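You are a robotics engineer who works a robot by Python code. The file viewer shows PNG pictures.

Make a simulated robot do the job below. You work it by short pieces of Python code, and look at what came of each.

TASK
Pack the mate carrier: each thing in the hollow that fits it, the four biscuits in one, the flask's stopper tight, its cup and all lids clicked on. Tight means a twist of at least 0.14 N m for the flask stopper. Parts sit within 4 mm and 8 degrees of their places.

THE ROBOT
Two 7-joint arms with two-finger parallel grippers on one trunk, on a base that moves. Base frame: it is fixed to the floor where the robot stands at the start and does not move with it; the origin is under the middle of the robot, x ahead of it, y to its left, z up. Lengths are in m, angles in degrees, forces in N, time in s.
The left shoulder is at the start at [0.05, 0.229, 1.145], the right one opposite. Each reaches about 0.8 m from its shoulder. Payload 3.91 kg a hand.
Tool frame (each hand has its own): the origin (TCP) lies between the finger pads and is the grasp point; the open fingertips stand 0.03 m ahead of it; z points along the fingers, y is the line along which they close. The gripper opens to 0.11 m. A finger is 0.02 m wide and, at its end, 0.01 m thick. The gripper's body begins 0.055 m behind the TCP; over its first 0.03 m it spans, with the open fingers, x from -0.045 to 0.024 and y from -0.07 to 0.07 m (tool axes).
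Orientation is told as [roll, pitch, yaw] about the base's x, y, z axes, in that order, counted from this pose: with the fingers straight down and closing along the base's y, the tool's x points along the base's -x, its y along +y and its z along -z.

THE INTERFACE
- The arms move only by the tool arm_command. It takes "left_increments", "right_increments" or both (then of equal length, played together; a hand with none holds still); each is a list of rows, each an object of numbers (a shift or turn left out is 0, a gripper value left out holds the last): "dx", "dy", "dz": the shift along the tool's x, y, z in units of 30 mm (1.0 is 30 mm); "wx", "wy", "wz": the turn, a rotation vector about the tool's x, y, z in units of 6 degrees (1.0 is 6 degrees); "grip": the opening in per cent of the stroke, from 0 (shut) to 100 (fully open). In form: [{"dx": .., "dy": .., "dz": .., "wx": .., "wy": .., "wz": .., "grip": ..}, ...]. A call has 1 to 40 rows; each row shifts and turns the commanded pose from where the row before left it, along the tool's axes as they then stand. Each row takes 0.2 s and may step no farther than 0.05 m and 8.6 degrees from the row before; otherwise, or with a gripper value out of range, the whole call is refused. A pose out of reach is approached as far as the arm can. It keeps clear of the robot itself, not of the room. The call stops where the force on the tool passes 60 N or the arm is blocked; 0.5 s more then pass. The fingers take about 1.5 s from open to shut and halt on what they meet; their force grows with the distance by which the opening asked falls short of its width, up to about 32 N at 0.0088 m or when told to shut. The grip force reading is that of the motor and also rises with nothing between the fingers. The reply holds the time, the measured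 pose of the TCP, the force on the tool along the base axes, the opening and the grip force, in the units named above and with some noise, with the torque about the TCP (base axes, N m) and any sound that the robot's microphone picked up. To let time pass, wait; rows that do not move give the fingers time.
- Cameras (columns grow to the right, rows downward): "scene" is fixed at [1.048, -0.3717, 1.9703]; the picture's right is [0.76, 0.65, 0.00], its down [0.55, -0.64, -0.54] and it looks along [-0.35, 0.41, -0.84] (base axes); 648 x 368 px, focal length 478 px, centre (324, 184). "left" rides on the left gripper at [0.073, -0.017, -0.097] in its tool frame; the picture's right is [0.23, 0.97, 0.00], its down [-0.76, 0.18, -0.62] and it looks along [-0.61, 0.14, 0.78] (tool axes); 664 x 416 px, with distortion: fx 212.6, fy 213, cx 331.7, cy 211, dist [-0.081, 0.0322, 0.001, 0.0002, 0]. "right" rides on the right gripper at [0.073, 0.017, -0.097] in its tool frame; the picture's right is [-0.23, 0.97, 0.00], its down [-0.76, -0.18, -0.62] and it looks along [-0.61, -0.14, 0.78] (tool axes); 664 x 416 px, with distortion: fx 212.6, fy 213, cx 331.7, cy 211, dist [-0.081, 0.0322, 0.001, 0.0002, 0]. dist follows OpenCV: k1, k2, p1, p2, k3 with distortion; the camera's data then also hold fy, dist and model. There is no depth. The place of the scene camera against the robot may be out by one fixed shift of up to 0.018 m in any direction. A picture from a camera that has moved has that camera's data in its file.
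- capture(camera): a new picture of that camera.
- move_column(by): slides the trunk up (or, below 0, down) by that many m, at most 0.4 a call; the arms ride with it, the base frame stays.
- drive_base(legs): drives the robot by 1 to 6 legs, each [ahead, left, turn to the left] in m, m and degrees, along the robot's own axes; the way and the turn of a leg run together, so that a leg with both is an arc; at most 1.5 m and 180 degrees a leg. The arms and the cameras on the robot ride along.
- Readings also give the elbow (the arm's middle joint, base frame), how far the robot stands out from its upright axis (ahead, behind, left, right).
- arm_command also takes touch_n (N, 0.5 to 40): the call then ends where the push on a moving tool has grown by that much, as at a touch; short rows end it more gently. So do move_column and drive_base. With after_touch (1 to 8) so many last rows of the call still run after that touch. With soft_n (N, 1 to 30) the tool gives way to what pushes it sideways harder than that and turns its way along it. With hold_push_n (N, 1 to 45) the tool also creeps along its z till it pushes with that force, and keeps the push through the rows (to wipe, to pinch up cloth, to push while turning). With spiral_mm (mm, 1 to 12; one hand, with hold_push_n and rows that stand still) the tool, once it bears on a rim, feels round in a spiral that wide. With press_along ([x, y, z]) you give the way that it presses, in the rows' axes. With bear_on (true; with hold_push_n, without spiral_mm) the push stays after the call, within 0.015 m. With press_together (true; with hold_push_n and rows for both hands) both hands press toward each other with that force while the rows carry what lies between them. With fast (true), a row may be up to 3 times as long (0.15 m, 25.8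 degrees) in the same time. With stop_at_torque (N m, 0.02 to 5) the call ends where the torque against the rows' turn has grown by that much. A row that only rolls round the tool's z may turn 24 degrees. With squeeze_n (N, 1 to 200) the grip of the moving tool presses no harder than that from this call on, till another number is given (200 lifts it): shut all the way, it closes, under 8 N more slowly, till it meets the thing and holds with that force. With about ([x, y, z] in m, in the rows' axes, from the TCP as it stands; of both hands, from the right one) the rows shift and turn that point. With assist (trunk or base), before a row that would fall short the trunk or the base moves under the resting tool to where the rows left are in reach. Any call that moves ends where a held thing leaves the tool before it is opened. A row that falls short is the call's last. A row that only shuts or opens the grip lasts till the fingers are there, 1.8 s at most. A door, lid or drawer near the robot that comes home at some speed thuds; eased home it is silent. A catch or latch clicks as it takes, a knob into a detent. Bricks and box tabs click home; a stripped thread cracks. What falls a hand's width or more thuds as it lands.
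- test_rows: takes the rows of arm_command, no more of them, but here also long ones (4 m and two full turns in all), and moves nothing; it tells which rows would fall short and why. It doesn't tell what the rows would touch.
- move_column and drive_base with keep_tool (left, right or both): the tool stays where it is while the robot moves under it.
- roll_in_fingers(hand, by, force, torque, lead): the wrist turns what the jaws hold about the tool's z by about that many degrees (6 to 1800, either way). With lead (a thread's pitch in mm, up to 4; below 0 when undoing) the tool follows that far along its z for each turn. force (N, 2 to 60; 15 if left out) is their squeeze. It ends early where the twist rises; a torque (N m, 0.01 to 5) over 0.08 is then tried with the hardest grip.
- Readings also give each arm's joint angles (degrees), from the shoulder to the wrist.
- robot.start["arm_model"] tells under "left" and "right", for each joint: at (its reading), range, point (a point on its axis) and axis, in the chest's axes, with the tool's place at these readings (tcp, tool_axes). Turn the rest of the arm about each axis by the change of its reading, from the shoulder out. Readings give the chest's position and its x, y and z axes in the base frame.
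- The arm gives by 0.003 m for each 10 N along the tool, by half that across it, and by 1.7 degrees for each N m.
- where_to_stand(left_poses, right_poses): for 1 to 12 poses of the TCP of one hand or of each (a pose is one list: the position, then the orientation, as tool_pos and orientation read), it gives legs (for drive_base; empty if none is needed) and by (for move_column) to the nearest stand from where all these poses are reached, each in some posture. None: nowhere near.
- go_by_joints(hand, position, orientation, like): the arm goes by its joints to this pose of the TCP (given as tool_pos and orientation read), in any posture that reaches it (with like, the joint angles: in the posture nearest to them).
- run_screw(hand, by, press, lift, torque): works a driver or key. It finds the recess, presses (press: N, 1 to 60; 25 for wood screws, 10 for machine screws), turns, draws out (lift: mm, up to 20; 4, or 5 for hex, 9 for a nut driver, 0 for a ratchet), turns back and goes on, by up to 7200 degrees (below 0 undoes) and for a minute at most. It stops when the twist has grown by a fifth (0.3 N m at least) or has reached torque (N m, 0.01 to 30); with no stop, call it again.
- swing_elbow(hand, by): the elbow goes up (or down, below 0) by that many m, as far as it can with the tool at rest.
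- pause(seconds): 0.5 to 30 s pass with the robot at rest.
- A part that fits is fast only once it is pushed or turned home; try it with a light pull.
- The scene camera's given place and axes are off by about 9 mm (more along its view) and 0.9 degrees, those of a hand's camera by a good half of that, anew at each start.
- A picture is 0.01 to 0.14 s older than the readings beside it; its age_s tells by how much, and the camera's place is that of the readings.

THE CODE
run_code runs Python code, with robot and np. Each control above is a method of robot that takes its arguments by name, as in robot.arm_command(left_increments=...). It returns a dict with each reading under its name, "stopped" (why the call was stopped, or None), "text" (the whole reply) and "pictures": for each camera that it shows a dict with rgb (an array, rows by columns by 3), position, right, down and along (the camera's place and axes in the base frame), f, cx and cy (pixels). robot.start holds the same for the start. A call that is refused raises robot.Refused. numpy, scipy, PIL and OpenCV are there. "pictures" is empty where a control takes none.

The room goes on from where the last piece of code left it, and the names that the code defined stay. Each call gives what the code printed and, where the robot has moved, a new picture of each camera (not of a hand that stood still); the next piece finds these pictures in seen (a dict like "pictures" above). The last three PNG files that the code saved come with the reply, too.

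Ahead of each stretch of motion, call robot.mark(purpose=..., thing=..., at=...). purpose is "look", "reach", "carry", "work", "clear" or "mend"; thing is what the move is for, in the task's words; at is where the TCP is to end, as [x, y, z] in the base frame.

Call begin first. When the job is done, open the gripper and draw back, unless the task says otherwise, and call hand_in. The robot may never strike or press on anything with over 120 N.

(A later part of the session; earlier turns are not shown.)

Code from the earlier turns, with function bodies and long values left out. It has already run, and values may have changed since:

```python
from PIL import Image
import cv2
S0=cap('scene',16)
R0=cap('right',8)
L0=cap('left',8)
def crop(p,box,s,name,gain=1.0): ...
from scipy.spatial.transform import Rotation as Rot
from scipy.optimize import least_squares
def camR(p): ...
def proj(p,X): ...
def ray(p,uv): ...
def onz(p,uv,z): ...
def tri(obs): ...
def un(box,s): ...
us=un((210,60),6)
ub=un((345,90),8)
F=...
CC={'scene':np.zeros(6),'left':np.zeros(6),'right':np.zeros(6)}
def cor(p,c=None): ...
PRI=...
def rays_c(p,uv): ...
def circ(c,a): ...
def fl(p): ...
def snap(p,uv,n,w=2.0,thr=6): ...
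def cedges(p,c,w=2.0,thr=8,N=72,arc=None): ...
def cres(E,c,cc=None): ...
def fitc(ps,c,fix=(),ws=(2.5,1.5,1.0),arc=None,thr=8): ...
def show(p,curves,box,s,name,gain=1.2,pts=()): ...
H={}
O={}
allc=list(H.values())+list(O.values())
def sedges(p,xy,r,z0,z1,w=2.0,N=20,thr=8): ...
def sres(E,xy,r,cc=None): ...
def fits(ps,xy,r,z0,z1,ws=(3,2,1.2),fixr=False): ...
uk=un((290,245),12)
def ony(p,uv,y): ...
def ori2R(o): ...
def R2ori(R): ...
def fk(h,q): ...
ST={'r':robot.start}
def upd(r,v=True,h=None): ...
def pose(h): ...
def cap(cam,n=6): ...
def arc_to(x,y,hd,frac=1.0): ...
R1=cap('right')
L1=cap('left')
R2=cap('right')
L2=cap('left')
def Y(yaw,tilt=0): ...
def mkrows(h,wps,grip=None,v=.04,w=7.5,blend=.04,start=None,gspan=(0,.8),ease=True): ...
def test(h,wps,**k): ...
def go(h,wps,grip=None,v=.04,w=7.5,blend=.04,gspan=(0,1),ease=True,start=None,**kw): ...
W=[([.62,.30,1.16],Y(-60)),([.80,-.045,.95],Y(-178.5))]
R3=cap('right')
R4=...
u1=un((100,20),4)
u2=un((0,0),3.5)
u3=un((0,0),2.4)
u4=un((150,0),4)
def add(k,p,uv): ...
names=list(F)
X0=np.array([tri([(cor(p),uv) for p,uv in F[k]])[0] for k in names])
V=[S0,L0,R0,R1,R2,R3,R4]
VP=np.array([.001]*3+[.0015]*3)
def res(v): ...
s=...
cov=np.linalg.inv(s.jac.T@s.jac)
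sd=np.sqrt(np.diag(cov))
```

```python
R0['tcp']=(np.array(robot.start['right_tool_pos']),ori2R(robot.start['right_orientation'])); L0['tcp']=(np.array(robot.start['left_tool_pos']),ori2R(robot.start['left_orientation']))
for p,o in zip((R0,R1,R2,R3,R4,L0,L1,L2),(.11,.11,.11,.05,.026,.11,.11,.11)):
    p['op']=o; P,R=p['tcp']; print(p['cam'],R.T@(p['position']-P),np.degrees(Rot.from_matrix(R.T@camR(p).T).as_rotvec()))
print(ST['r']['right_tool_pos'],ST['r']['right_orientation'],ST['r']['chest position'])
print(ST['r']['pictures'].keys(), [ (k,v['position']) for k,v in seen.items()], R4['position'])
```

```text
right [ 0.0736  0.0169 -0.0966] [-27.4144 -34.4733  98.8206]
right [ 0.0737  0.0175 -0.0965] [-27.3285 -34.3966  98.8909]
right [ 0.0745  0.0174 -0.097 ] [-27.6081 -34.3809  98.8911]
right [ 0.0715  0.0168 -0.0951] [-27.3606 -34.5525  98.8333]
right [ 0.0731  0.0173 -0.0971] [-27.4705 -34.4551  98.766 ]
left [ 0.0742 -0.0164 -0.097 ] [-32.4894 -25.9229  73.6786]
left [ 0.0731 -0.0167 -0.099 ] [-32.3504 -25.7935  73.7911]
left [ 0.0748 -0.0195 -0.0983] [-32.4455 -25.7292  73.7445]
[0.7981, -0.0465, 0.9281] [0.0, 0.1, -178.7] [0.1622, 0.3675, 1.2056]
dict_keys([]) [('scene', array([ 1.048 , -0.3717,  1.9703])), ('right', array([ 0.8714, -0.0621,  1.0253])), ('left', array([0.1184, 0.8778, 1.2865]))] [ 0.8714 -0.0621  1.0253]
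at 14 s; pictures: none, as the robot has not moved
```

```python
def mount(h):
    a=np.radians(13.17)*(1 if h=='right' else -1); b=np.radians(38.57)
    rt=np.array([-np.sin(a),np.cos(a),0]); al=np.array([-np.cos(a)*np.sin(b),-np.sin(a)*np.sin(b),np.cos(b)])
    return np.array([.075*np.cos(a),.075*np.sin(a),-.097]),np.array([rt,np.cross(al,rt),al])
def tcp_of(p):
    t,M=mount(p['cam']); R=camR(p).T@M; return p['position']-R@t,R
for p in (R0,R1,R2,R3,R4,L0,L1,L2):
    P,R=tcp_of(p); print(P,R2ori(R),np.degrees(Rot.from_matrix(R.T@p['tcp'][1]).as_rotvec()))
def pose(h):
    p=dict(robot.capture(camera=h)['pictures'][h]); p['cam']=h; return tcp_of(p)
_cap=cap
def cap(cam,n=6):
    q=_cap(cam,n)
    if cam!='scene': q['op']=ST['r'][cam+'_opening']
    q['occ']=occs(); return q
def cor(p,c=None):
    if c is None: c=CC[p['cam']]
    R=camR(p); q=dict(p); q['position']=p['position']+R.T@c[:3]
    q['right'],q['down'],q['along']=cv2.Rodrigues(np.array(c[3:]))[0].T@R
    return q
XD=dict(zip(names,s.x[18+6*len(V):].reshape(-1,3)))
ZT=.8015; ZC=.8577; Sc=cor(S0)
for k,(x,y) in {'h1':(313,692),'h2':(481,506),'h3':(628,344),'h4':(752,207),'h5':(595,735),'h6':(751,550),'h7':(884,394)}.items():
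    H[k]=fitc([S0],np.r_[onz(Sc,ub(x,y),ZC),H[k][3]],fix=(2,))[0]
for k in ('sugar','yerba','mint','peel','cup','B1','B2','B4'): O[k][:3]=XD[k]
for k,(x,y,z,r) in {'gourd':(330,1055,.897,.033),'B3':(731,675,.812,.026),'Ls':(131,941,.812,.026),'Lm':(562,763,.812,.022),'Lp':(519,1001,.812,.0185),'Ly':(1017,1117,.812,.033),'stop':(792,1058,.824,.0195)}.items(): O[k]=np.r_[onz(Sc,us(x,y),z),r]
O['flask']=np.r_[XD['flask'],.0115]
for k in ('B1','B2','B4'): O[k][3]=.026
def occs():
    L=[]
    for k,c in O.items():
        if k=='flask': L+=[(k,c[0],c[1],c[2]-.236,c[2]-.04,.038),(k,c[0],c[1],c[2]-.04,c[2],.027)]
        elif k=='gourd': L.append((k,c[0],c[1],ZT,c[2],.041))
        elif k[0]=='L': L+=[(k,c[0],c[1],c[2]-.012,c[2],c[3]+.001),('kn',c[0],c[1],c[2],c[2]+.018,.011)]
        else: L.append((k,c[0],c[1],ZT,c[2],c[3]+.002))
    return L
def hitbox(o,d,lo,hi):
    with np.errstate(all='ignore'):
        t1=(np.array(lo)-o)/d; t2=(np.array(hi)-o)/d
    a=np.minimum(t1,t2).max(1); b=np.maximum(t1,t2).min(1); return (a<b)&(a<.999)&(b>0)
def visible(p,X,skip=None):
    o=cor(p)['position']; d=X-o; ok=np.ones(len(X),bool)
    ok&=(d@p['along'])/np.linalg.norm(d,axis=1)>np.cos(np.radians(52))
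    for k,x,y,z0,z1,r in p.get('occ',[]):
        if k==skip: continue
        f=o[:2]-[x,y]; A=(d[:,:2]**2).sum(1); B=d[:,:2]@f; D=B*B-A*(f@f-r*r); sq=np.sqrt(np.maximum(D,0))
        ta=(z0-o[2])/d[:,2]; tb=(z1-o[2])/d[:,2]
        a=np.maximum((-B-sq)/A,np.minimum(ta,tb)); b=np.minimum((-B+sq)/A,np.maximum(ta,tb))
        ok&=~((D>0)&(a<b)&(a<.999)&(b>0))
    if p['cam']!='scene':
        P,R=tcp_of(p); ot=R.T@(o-P); dt=d@R; g=p['op']/2
        for lo,hi in (([-.013,g-.002,-.06],[.013,g+.021,.005]),([-.013,-g-.021,-.06],[.013,-g+.002,.005]),([-.012,g-.002,-.06],[.012,g+.013,.032]),([-.012,-g-.013,-.06],[.012,-g+.002,.032]),([-.05,-.08,-.15],[.026,.08,-.052])):
            ok&=~hitbox(ot,dt,lo,hi)
    return ok
def cedges(p,c,w=2.0,thr=8,N=72,arc=None,skip=None):
    q=cor(p); a=np.linspace(0,2*np.pi,N,endpoint=False)
    if arc is not None:
        a0=np.arctan2(q['position'][1]-c[1],q['position'][0]-c[0]); a=a0+np.radians(arc[0]+np.linspace(-arc[1],arc[1],N))
    a=a[visible(p,circ(c,a),skip)]
    if len(a)<3: return dict(p=p,uv=np.zeros((0,2)),d=np.zeros((0,3)),sc=np.zeros(0))
    uv=proj(q,circ(c,a)); t=proj(q,circ(c,a+1e-3))-uv; t/=np.linalg.norm(t,axis=1)[:,None]; n=np.stack([t[:,1],-t[:,0]],1)
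    c2=np.array(c,float); c2[3]+=1e-4; sc=np.abs(((proj(q,circ(c2,a))-uv)*n).sum(1))/1e-4
    e,ok,gm=snap(p,uv,n,w,thr)
    return dict(p=p,uv=e[ok],d=rays_c(p,e[ok]) if ok.any() else np.zeros((0,3)),sc=sc[ok])
def fitc(ps,c,fix=(),ws=(2.5,1.5,1.0),arc=None,thr=8,skip=None):
    c=np.array(c,float); fr=[i for i in range(4) if i not in fix]
    for w in ws:
        Es=[cedges(p,c,w,arc=arc,thr=thr,skip=skip) for p in ps]
        def f(v):
            cc=c.copy(); cc[fr]=v; return np.concatenate([cres(E,cc) for E in Es])
        s=least_squares(f,c[fr],loss='cauchy',f_scale=0.3*w,x_scale=0.001); c[fr]=s.x
    global LE; LE=Es
    return c,round(float(np.median(np.abs(s.fun))),2),len(s.fun)
for p in (S0,L0,L1,R0,R1,R2,R3,R4): p['occ']=occs()
VIEWS=[(p,list(H)+['sugar','yerba','mint','peel','cup','flask']) for p in (S0,L0,L1,R0,R1,R2,R3,R4)]
G={k:v.copy() for k,v in {**H,**{k:O[k] for k in ['sugar','yerba','mint','peel','cup','flask']}}.items()}
PRI['scene'][:3]=[.015,.015,.02]
def BA(w=1.2,vp=(.0003,.0005),verbose=True):
    global BIAS
    ks=list(G); obs=[]
    for i,(p,fs) in enumerate(VIEWS):
        for k in fs:
            E=cedges(p,G[k],w,N=48,skip=k)
            if len(E['sc'])>=16: obs.append((i,ks.index(k),E))
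    nv=len(VIEWS); VP=np.array([vp[0]]*3+[vp[1]]*3); hs=[i for i,k in enumerate(ks) if k[0]=='h']
    pk=[]
    for i in range(nv):
        oo=[(j,o) for j,o in enumerate(obs) if o[0]==i]
        if oo: pk.append((i,np.concatenate([o[2]['d'] for j,o in oo]),np.concatenate([o[2]['sc'] for j,o in oo]),np.concatenate([[o[1]]*len(o[2]['sc']) for j,o in oo]),np.concatenate([[j]*len(o[2]['sc']) for j,o in oo]),camR(VIEWS[i][0])))
    cams=list(CC); ish=np.array([k[0]=='h' for k in ks])
    def res(v):
        C=v[:18].reshape(3,6); bb=v[18:21]; Dv=v[21:21+6*nv].reshape(-1,6); X=v[21+6*nv:21+6*nv+4*len(ks)].reshape(-1,4); bo=v[21+6*nv+4*len(ks):]; r=[]
        for i,d,sc,ki,oj,R in pk:
            p=VIEWS[i][0]; ci=cams.index(p['cam']); c=C[ci]+Dv[i]; o=p['position']+R.T@c[:3]; D=d@(cv2.Rodrigues(c[3:].copy())[0].T@R); x=X[ki]
            Q=o+D*((x[:,2]-o[2])/D[:,2])[:,None]
            e=((np.hypot(Q[:,0]-x[:,0],Q[:,1]-x[:,1])-x[:,3])*sc-bb[ci]*ish[ki]-bo[oj])/.4
            r.append(np.sign(e)*np.sqrt(np.log1p(e*e/.6)*.6))
        r+= [(Dv/VP).ravel(),bo/.2,bb/.3]+[C[i]/PRI[c] for i,c in enumerate(cams)]+[(X[hs,2]-X[hs,2].mean())/.0001]
        return np.concatenate(r)
    v0=np.r_[np.concatenate(list(CC.values())),np.zeros(3+6*nv),np.concatenate([G[k] for k in ks]),np.zeros(len(obs))]
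    xs=np.full(len(v0),.001); xs[18:21]=.3; xs[-len(obs):]=.3
    s=least_squares(res,v0,x_scale=xs,max_nfev=25); v=s.x; sd=np.sqrt(np.diag(np.linalg.inv(s.jac.T@s.jac)))
    for i,c in enumerate(cams): CC[c]=v[6*i:6*i+6].copy()
    for k,x in zip(ks,v[21+6*nv:21+6*nv+4*len(ks)].reshape(-1,4)): G[k]=x.copy()
    if verbose:
        for i,c in enumerate(cams): print(c,(CC[c][:3]*1000).round(2),np.degrees(CC[c][3:]).round(3),(sd[6*i:6*i+6]*1000).round(2))
        print('bias',v[18:21],'med',np.median(np.abs(s.fun))*.4); print((v[21:21+6*nv].reshape(-1,6)*1000).round(2))
        for i,k in enumerate(ks): print(k,G[k],(sd[21+6*nv+4*i:21+6*nv+4*i+4]*1000).round(2))
BA(2,verbose=False);BA(1.2)
```

```text
[ 0.3498 -0.038   1.1441] [ 0.0695  0.0481 -0.0064] [ 0.0695 -0.0481 -0.0064]
[0.4571 0.2994 1.2032] [ 0.0928  0.0507 24.6446] [ 0.0927 -0.1507 -0.0555]
[0.4345 0.5872 1.2053] [ 0.1517 -0.0293 45.0792] [ 0.2517  0.0293 -0.0208]
[0.6786 0.2191 1.1167] [ -0.2021   0.0407 -89.8493] [-0.0021 -0.0409 -0.0492]
[ 0.7982 -0.0469  0.9281] [   0.0921    0.1186 -178.6444] [ 0.092  -0.0186  0.0555]
[0.4057 0.4106 1.1289] [-0.0057 -0.0729 -0.0009] [-0.1057  0.0729 -0.0008]
[0.3216 0.7308 1.1897] [-0.0085  0.1147 24.6264] [-0.1084 -0.1146 -0.0737]
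[0.1577 0.9415 1.1894] [-0.0217 -0.0015 45.0974] [-0.0217 -0.0985 -0.0025]
scene [-4.2  17.32 16.19] [-0.215  0.462 -0.335] [2.21 2.78 2.45 1.85 1.74 1.01]
left [-2.2   0.48 -0.35] [ 0.129 -0.377 -0.082] [0.6  1.63 1.98 1.58 1.05 0.87]
right [-2.1  -1.16 -2.32] [-0.21  -0.17   0.048] [0.39 1.57 1.97 1.17 0.77 0.68]
bias [-0.022  -0.1656 -0.2386] med 0.09605834570786438
[[-0.    0.01  0.   -0.01  0.01 -0.01]
 [-0.06 -0.11 -0.17  0.18 -0.11 -0.02]
 [ 0.04  0.12  0.17 -0.17  0.06  0.01]
 [ 0.06  0.02  0.25 -0.13 -0.12 -0.15]
 [ 0.12  0.32 -0.34 -0.45  0.42 -0.28]
 [-0.16 -0.25  0.06  0.31 -0.21  0.13]
 [-0.09 -0.04 -0.06  0.18 -0.23  0.26]
 [ 0.06 -0.05  0.08  0.07  0.11  0.03]]
h1 [0.7079 0.281  0.8594 0.0382] [0.27 0.29 2.51 0.23]
h2 [0.7052 0.3829 0.8594 0.0345] [0.34 0.34 2.52 0.32]
h3 [0.7026 0.4778 0.8594 0.031 ] [0.38 0.35 2.52 0.32]
h4 [0.7004 0.5629 0.8594 0.0274] [0.44 0.41 2.52 0.39]
h5 [0.7906 0.33   0.8594 0.0238] [0.33 0.35 2.52 0.26]
h6 [0.7879 0.4299 0.8593 0.0202] [0.4  0.37 2.52 0.33]
h7 [0.7854 0.5199 0.8594 0.0165] [0.47 0.47 2.52 0.53]
sugar [0.4258 0.1359 0.8928 0.0214] [0.24 0.25 2.49 0.14]
yerba [0.4461 0.4657 0.917  0.0295] [0.31 0.29 2.49 0.16]
mint [0.5631 0.4704 0.8853 0.0184] [0.35 0.31 2.5  0.21]
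peel [0.5245 0.2876 0.8794 0.0153] [0.26 0.26 2.49 0.18]
cup [0.6519 0.093  0.8559 0.028 ] [0.28 0.3  2.52 0.24]
flask [0.5655 0.37   1.0379 0.0132] [0.33 0.27 2.49 0.18]
at 14 s; pictures: none, as the robot has not moved
```

```python
def mosaic(items,name,s=10,gain=1.5):
    ims=[]
    for p,box in items:
        a=np.clip(fl(p)*gain,0,255).astype(np.uint8); im=Image.fromarray(a).crop(box); ims.append(np.array(im.resize((im.width*s,im.height*s),Image.LANCZOS)))
    Image.fromarray(np.concatenate(ims,1)).save(name)
mosaic([(R0,(210,180,280,260)),(R0,(405,145,475,225))],'a.png',11,1.8)
mosaic([(R3,(250,170,320,250)),(R3,(355,150,425,230))],'b.png',11,1.8)
mosaic([(R4,(270,155,410,235))],'c.png',11,1.8)
```

```text
at 14 s; pictures: a.png, b.png, c.png
```

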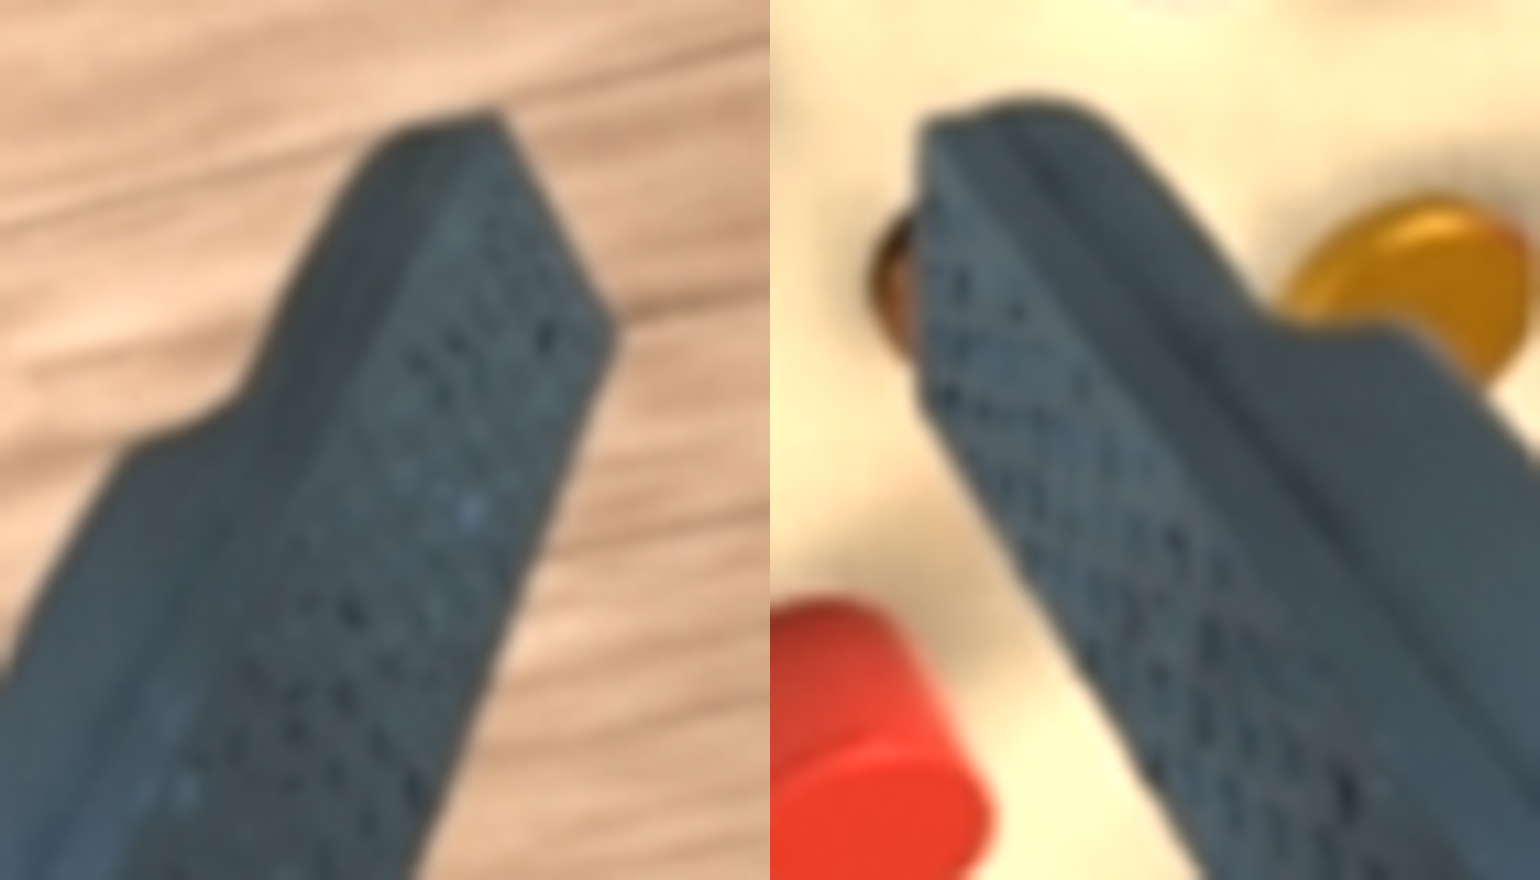

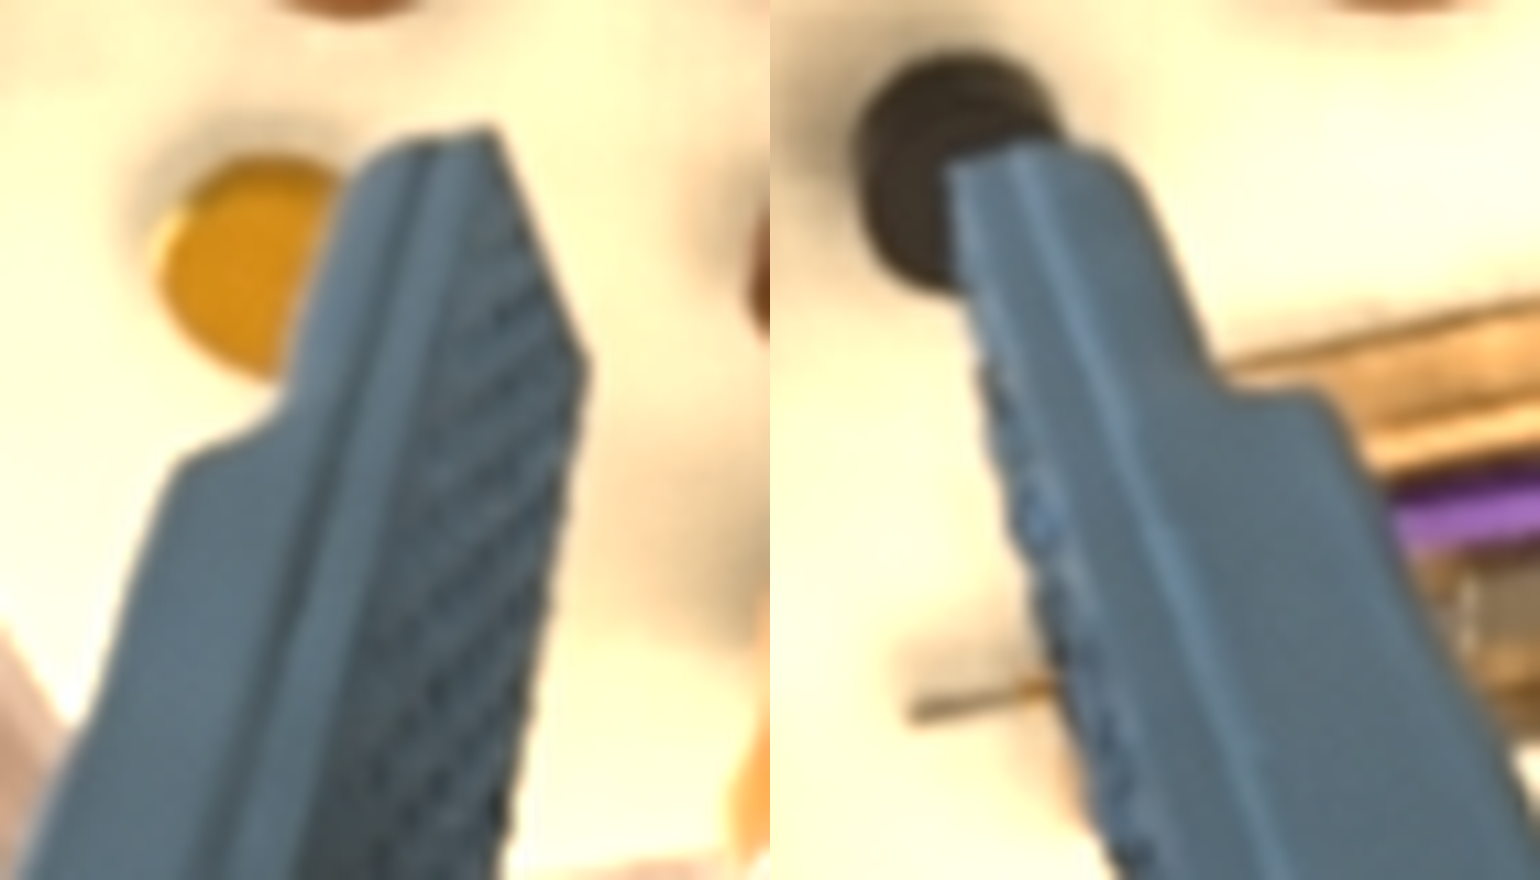

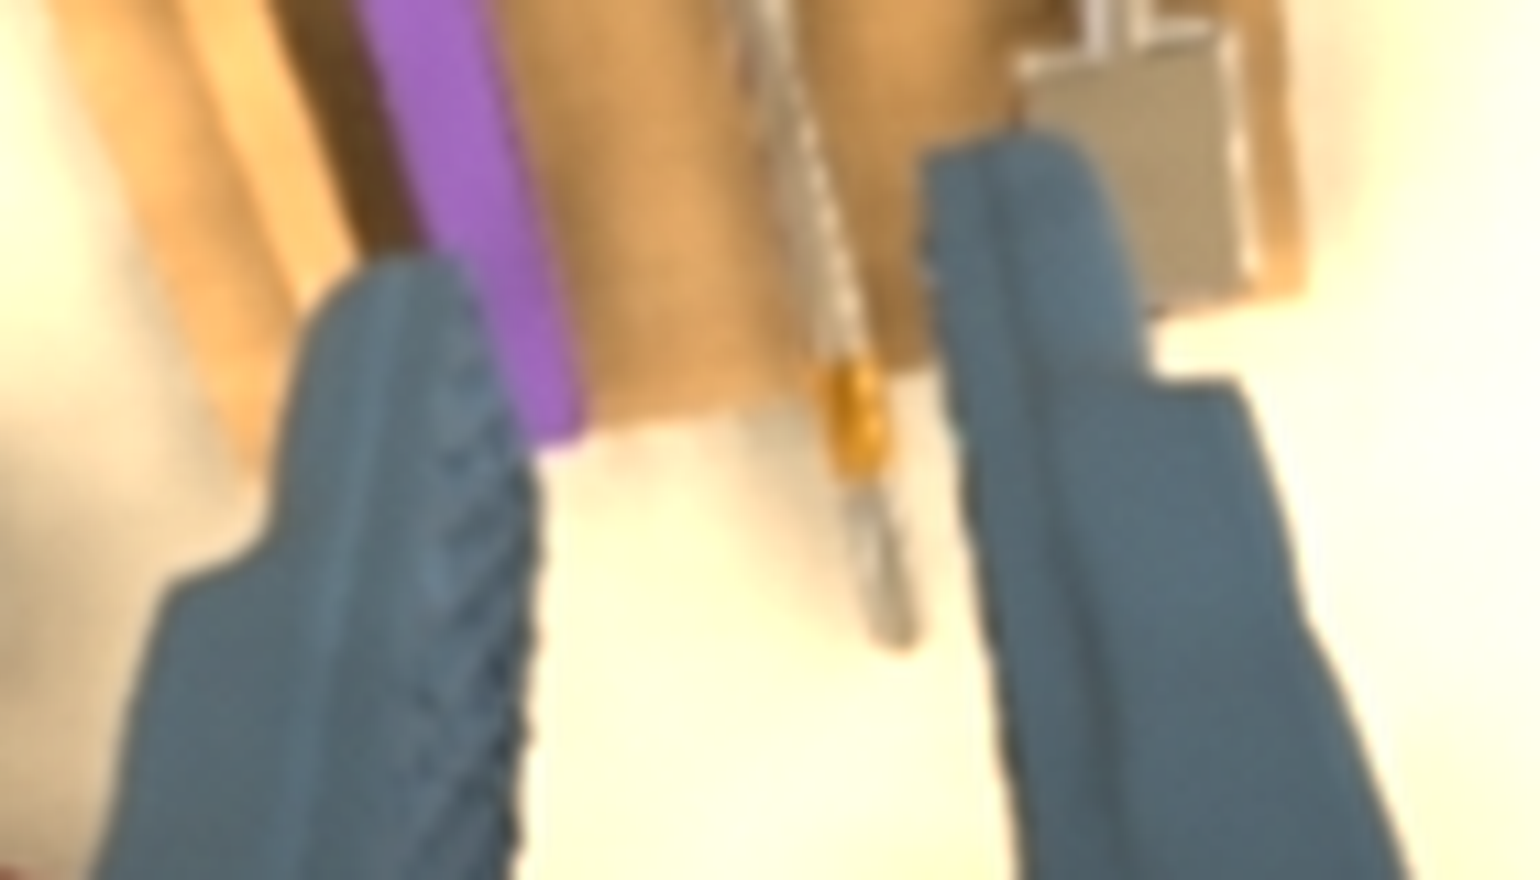

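```python
def toolcam(h,c=None):
    t,M=mount(h); p=dict(R0); p.update(position=t,right=M[0],down=M[1],along=M[2],cam=h); return cor(p,c)
fa=un((210,180),11);fb=un((335,145),11);fc=un((250,170),11);fd=un((285,150),11);fe=un((270,155),11)
FO=[(1,-1,.11,fa(499,106)),(-1,-1,.11,fa(624,328)),(1,1,.11,fb(919,116)),(-1,1,.11,fb(913,400)),(1,-1,.05,fc(497,122)),(-1,-1,.05,fc(593,360)),(1,1,.05,fd(945,163)),(1,1,.026,fe(918,153))]
tc=toolcam('right')
def f(v): return np.concatenate([proj(tc,[v[0]+sx*v[3],v[1]+sy*(o/2+v[4]),v[2]])[0]-uv for sx,sy,o,uv in FO])
s=least_squares(f,[0,0,.03,.01,0],x_scale=.001); print(s.x*1000,s.fun)
def seg(a,b,n=20): return np.linspace(np.array(a,float),np.array(b,float),n)
def rect(c,yaw,l0,l1,w,z=None):
    u=np.array([np.cos(np.radians(yaw)),np.sin(np.radians(yaw)),0]); v=np.array([-u[1],u[0],0]); c=np.array(c,float)
    if z is not None: c[2]=z
    K=[c+l0*u-w/2*v,c+l1*u-w/2*v,c+l1*u+w/2*v,c+l0*u+w/2*v]
    return [seg(K[i],K[(i+1)%4]) for i in range(4)]
def ortho(p,x0,x1,y0,y1,z,res=.0002,gain=1.3,grid=.01):
    xs=np.arange(x0,x1,res); ys=np.arange(y1,y0,-res); XX,YY=np.meshgrid(xs,ys)
    uv=proj(cor(p),np.c_[XX.ravel(),YY.ravel(),np.full(XX.size,z)]).reshape(*XX.shape,2).astype(np.float32)
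    im=np.clip(cv2.remap(fl(p),uv[...,0],uv[...,1],cv2.INTER_CUBIC)*gain,0,255).astype(np.uint8)
    if grid:
        for x in np.arange(np.ceil(x0/grid-1e-6),x1/grid):
            for y in np.arange(np.ceil(y0/grid-1e-6),y1/grid):
                cv2.circle(im,(int(round((x*grid-x0)/res)),int(round((y1-y*grid)/res))),3 if x%5==0 and y%5==0 else 1,(0,255,255),-1)
    return im
for z,n in ((.815,'a.png'),(.825,'b.png')):
    Image.fromarray(np.concatenate([np.concatenate([ortho(p,.69,.91,-.11,.03,z,.0003) for p in pp],1) for pp in ((S0,R4),(R1,R0))],0)).save(n)
mosaic([(R3,(355,165,460,235))],'c.png',14,1.3)
```

```text
[-0.1951 -0.208  27.524   9.5499  1.0003] [ 0.0692 -0.0097 -0.2161  0.3972 -0.2995  0.0444 -0.0054 -0.3633  0.1404 -0.1596  0.0433  0.1377  0.5123  0.175  -0.2586 -0.1773]
at 14 s; pictures: a.png, b.png, c.png
```

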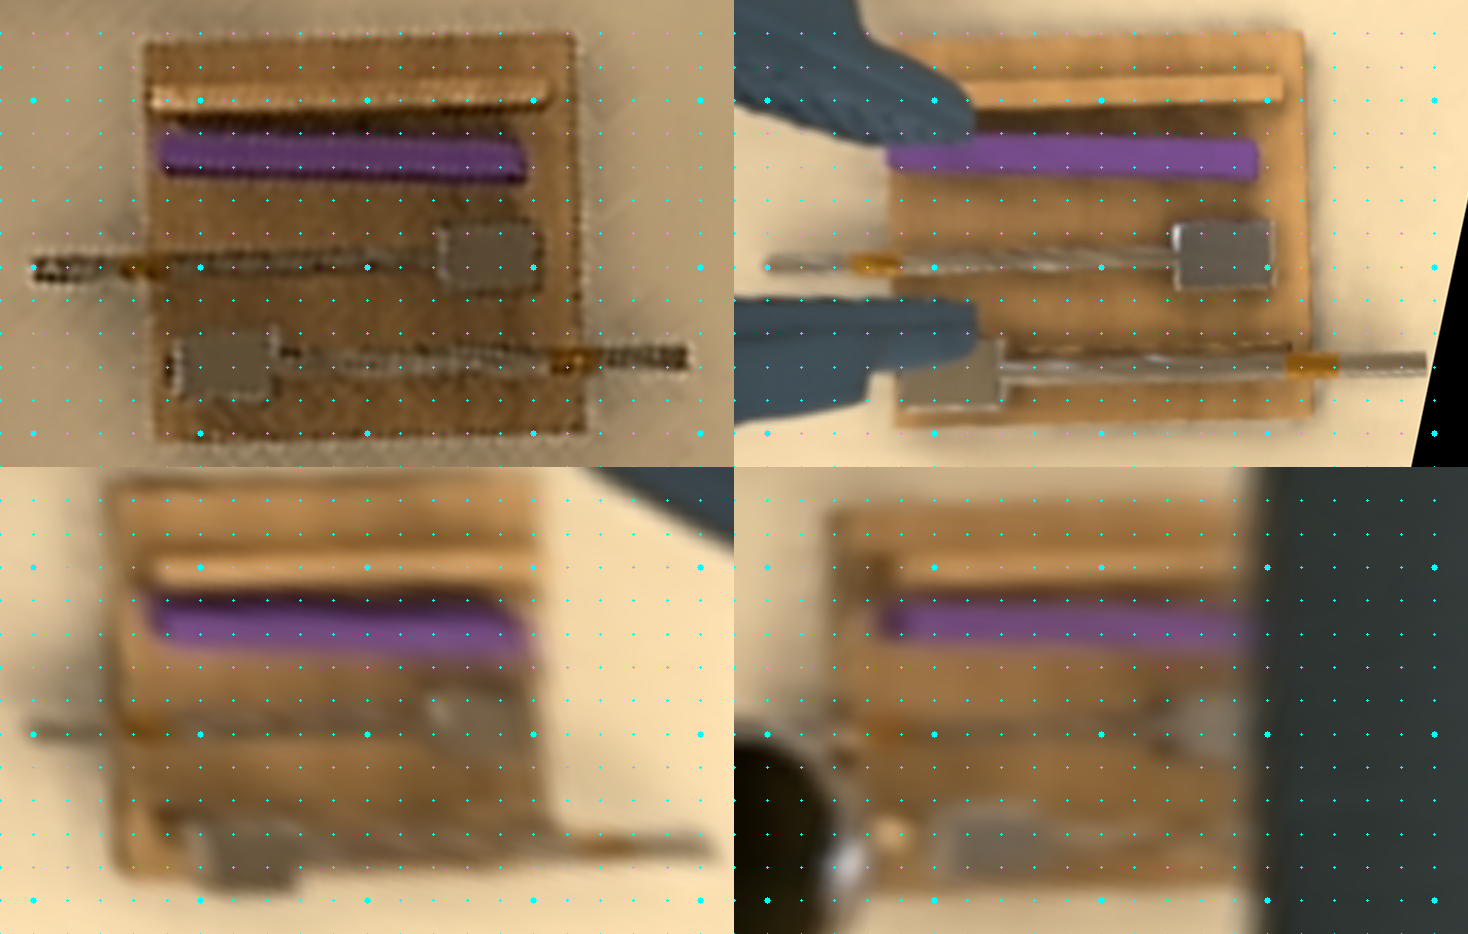

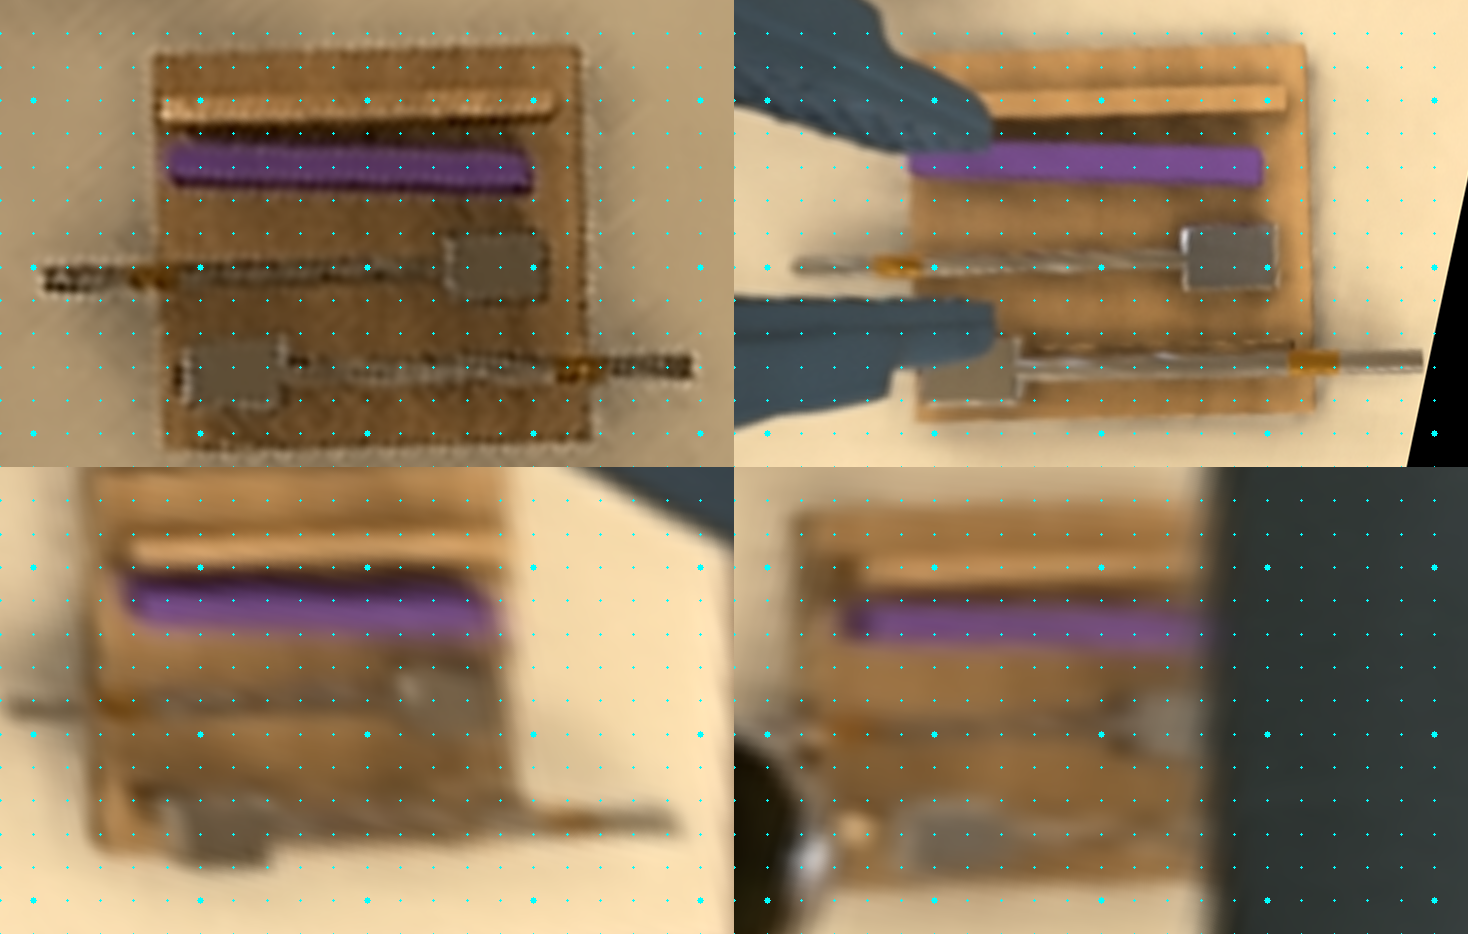

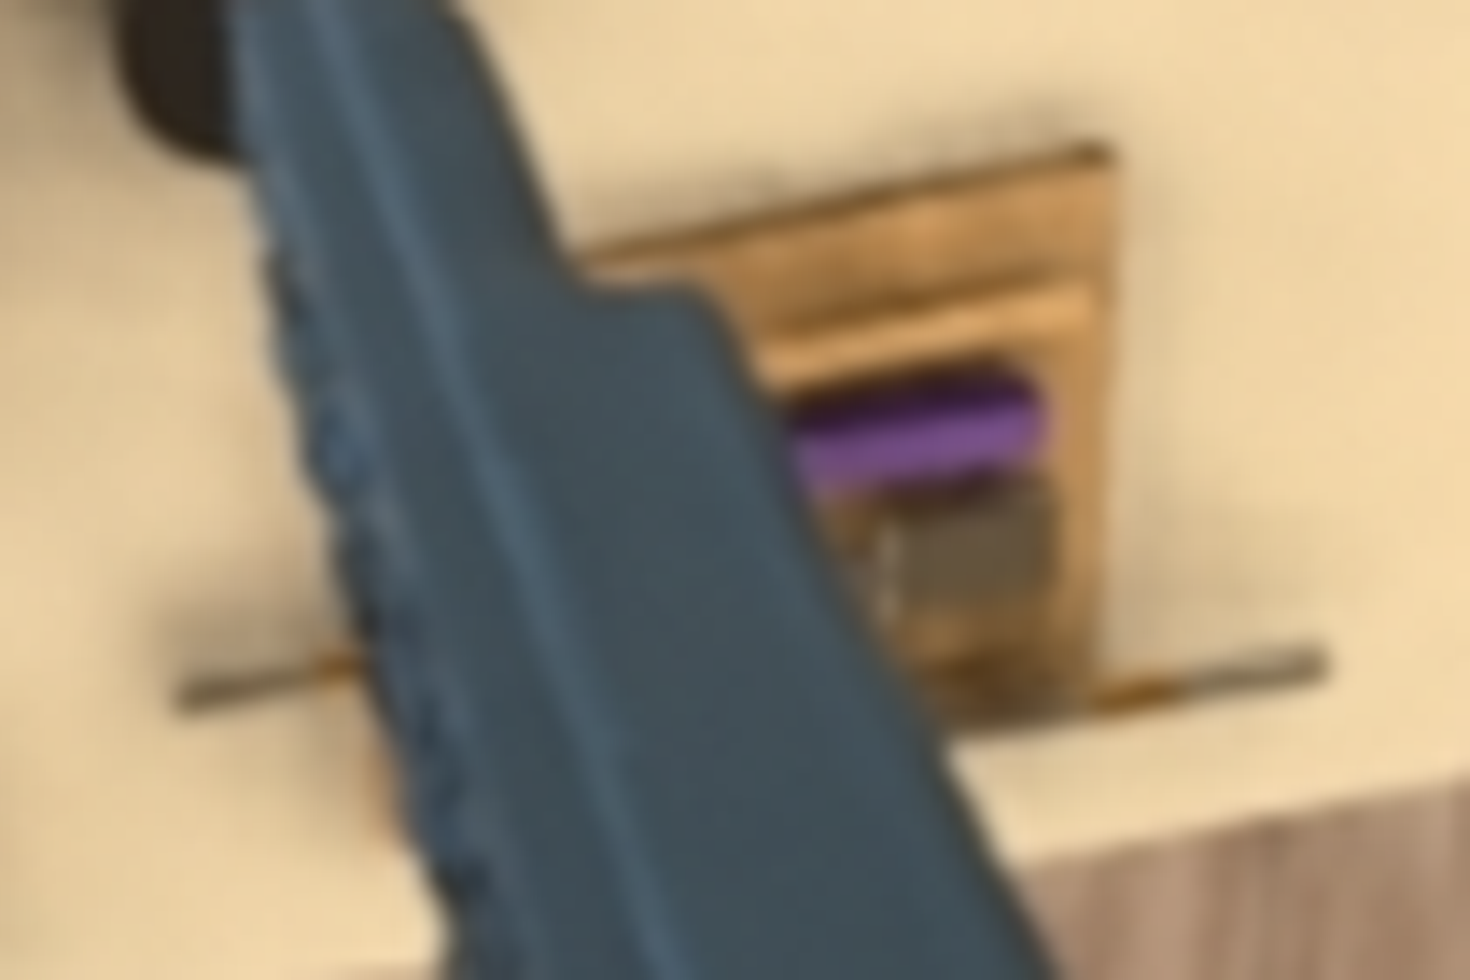

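```python
FT=.0285
robot.mark(purpose='reach',thing='straw',at=[0.79,-0.0475,0.839])
go('right',[([.79,-.0475,.858],Y(-178.75))],grip=.017,v=.03)
R5=cap('right');S5=cap('scene')
for z,n in ((.810,'a.png'),(.818,'b.png')):
    Image.fromarray(np.concatenate([ortho(p,.77,.91,-.11,.03,z,.0002) for p in (R4,R5)],1)).save(n)
```

```text
clock: 15.0 | tool_pos: [0.7907, -0.0464, 0.8605] | orientation: [0.1, 0.1, -178.7] | contact_force: [0.7, 0.8, 0.9] | torque: [-0.03, 0.04, 0.02] | opening: 0.0174 | grip_force: 0.0 | joint angles: [94.5, 106.0, -125.8, 63.2, -75.8, 61.5, -2.2] | elbow: [0.5238, -0.0204, 1.1906] | right joints allow a turn about the tool's z of: [170.0, -170.0]
  rows 5 err mm [1.4 1.6 0.8] deg [ 0.06 -0.06  0.16]
at 15 s; pictures: scene, right, a.png, b.png
```

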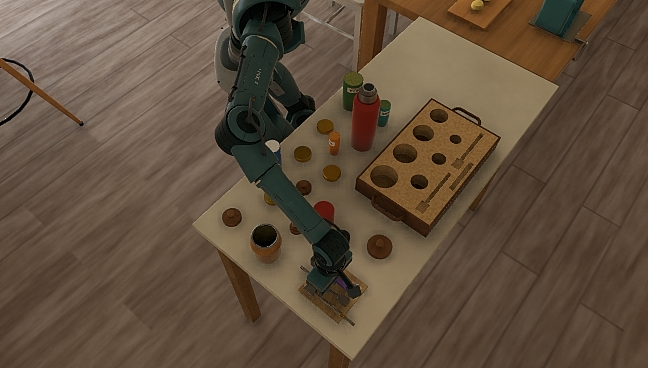

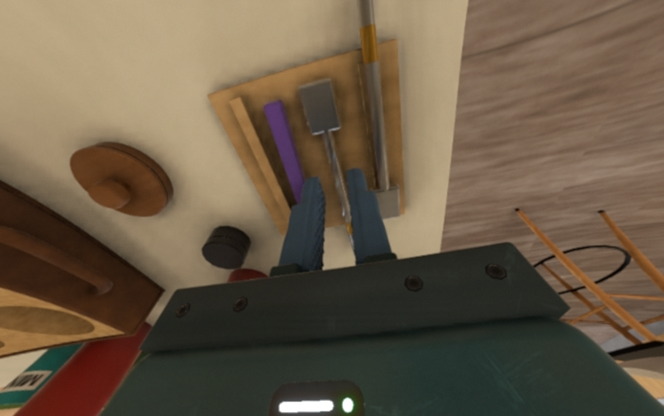

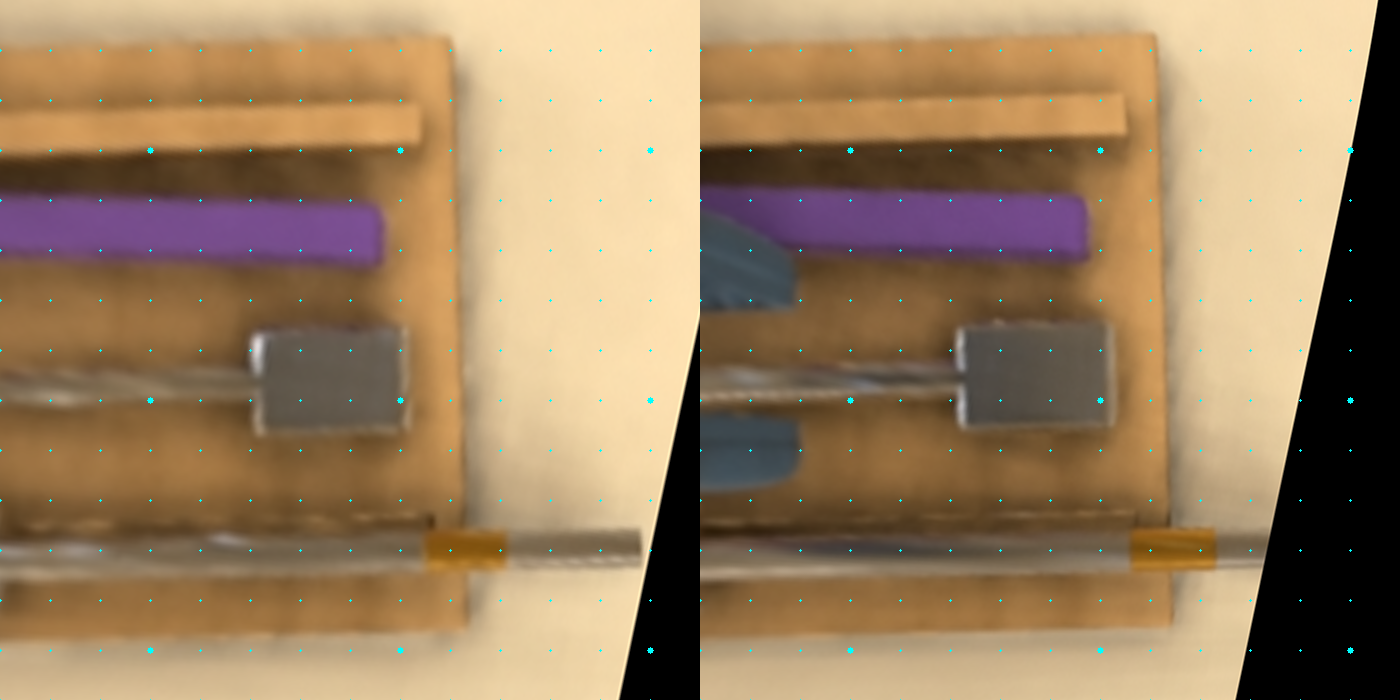

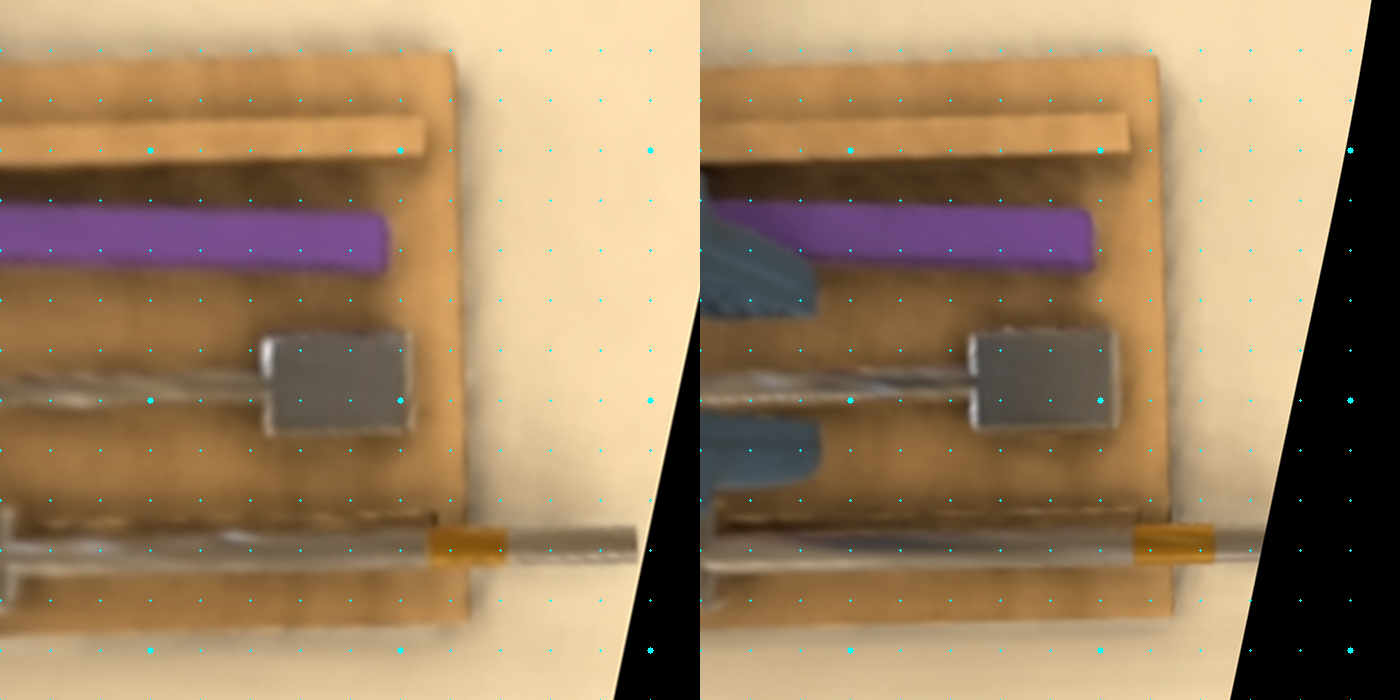

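```python
def rows_w(h,steps,R=None):
    if R is None: R=pose(h)[1]
    return [dict(zip(('dx','dy','dz'),map(float,R.T@np.array(s,float)/.03))) for s in steps]
def cmd(h,rows,**kw):
    r=upd(robot.arm_command(**{h+'_increments':rows},**kw),h=h); P,R=pose(h); print('  cam-tcp',P,R2ori(R).round(2)); return r
def grip(h,o,**kw): return cmd(h,[{'grip':float(o/.11*100)}],**kw)
def dn(l): return [[0,0,-a/1000] for a in l]
r=cmd('right',rows_w('right',[[0,-.001,-.005]]+dn([5,4,2]+[1]*10+[-1.5])),touch_n=3,after_touch=1)
R6=cap('right')
Image.fromarray(np.concatenate([ortho(p,.77,.91,-.11,.03,.812,.0002) for p in (R5,R6)],1)).save('a.png')
```

```text
clock: 18.2 | tool_pos: [0.7907, -0.0477, 0.8385] | orientation: [0.1, 0.1, -178.6] | contact_force: [0.6, 1.1, 0.6] | torque: [0.05, 0.0, 0.01] | opening: 0.0174 | grip_force: 0.0 | joint angles: [91.7, 102.5, -131.3, 60.6, -68.3, 55.9, -4.8] | elbow: [0.5403, -0.0137, 1.1897] | right joints allow a turn about the tool's z of: [180.0, -170.0] | a touch in row 12; it went on from row 15
  cam-tcp [ 0.7907 -0.0477  0.8377] [   0.04    0.15 -178.62]
at 18 s; pictures: scene, right, a.png
```

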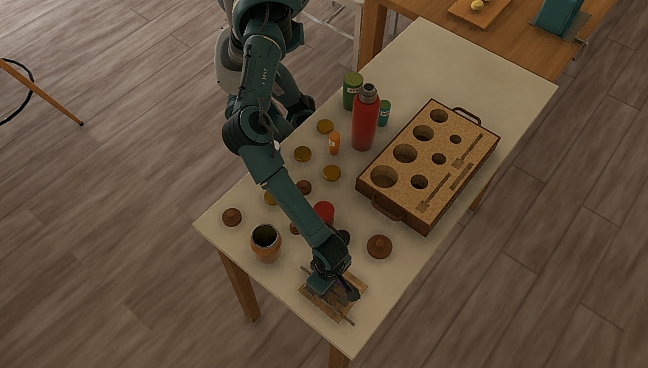

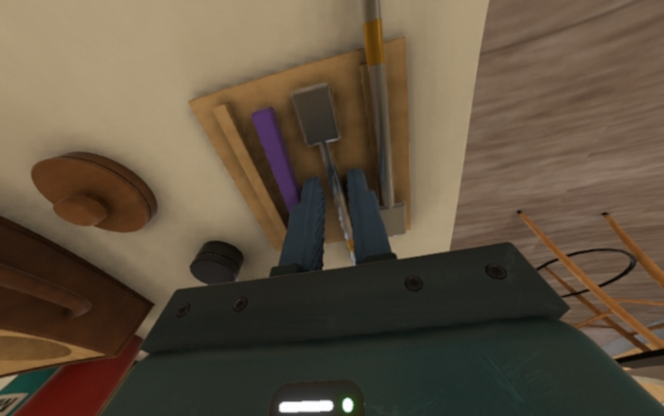

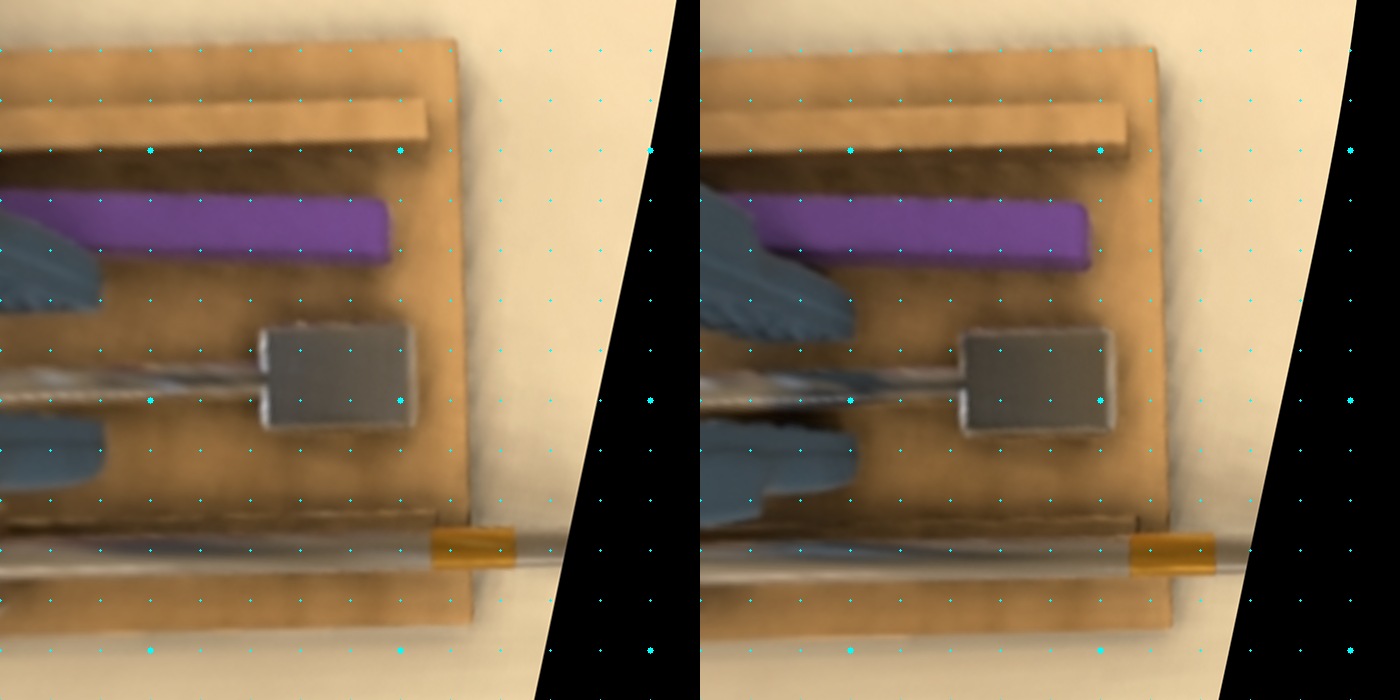

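```python
grip('right',0,squeeze_n=22)
R7=cap('right')
ZC=.8594; ZT=.803
for k in H: H[k]=G[k].copy()
Image.fromarray(np.concatenate([ortho(S0,.80,.90,.23,.43,ZC,.0002),ortho(S0,.80,.90,.41,.61,ZC,.0002)[:1000],ortho(R3,.80,.90,.23,.43,ZC,.0002)],1)).save('b.png')
Image.fromarray(np.concatenate([ortho(p,.74,.88,-.11,.03,.812,.0002) for p in (R6,R7)],1)).save('a.png')
```

```text
clock: 19.2 | tool_pos: [0.7919, -0.0482, 0.8397] | orientation: [-0.4, -0.2, -178.6] | contact_force: [-0.1, -0.6, 0.0] | mean force: [0.3, 0.03, 0.48] | torque: [-0.01, -0.02, -0.04] | opening: 0.0065 | grip_force: 25.6 | joint angles: [92.0, 102.2, -131.6, 59.8, -67.3, 56.5, -5.7] | elbow: [0.5383, -0.014, 1.1886] | right joints allow a turn about the tool's z of: [180.0, -170.0]
  cam-tcp [ 0.7911 -0.0472  0.8398] [  -0.3    -0.27 -178.67]
at 19 s; pictures: scene, right, b.png, a.png
```

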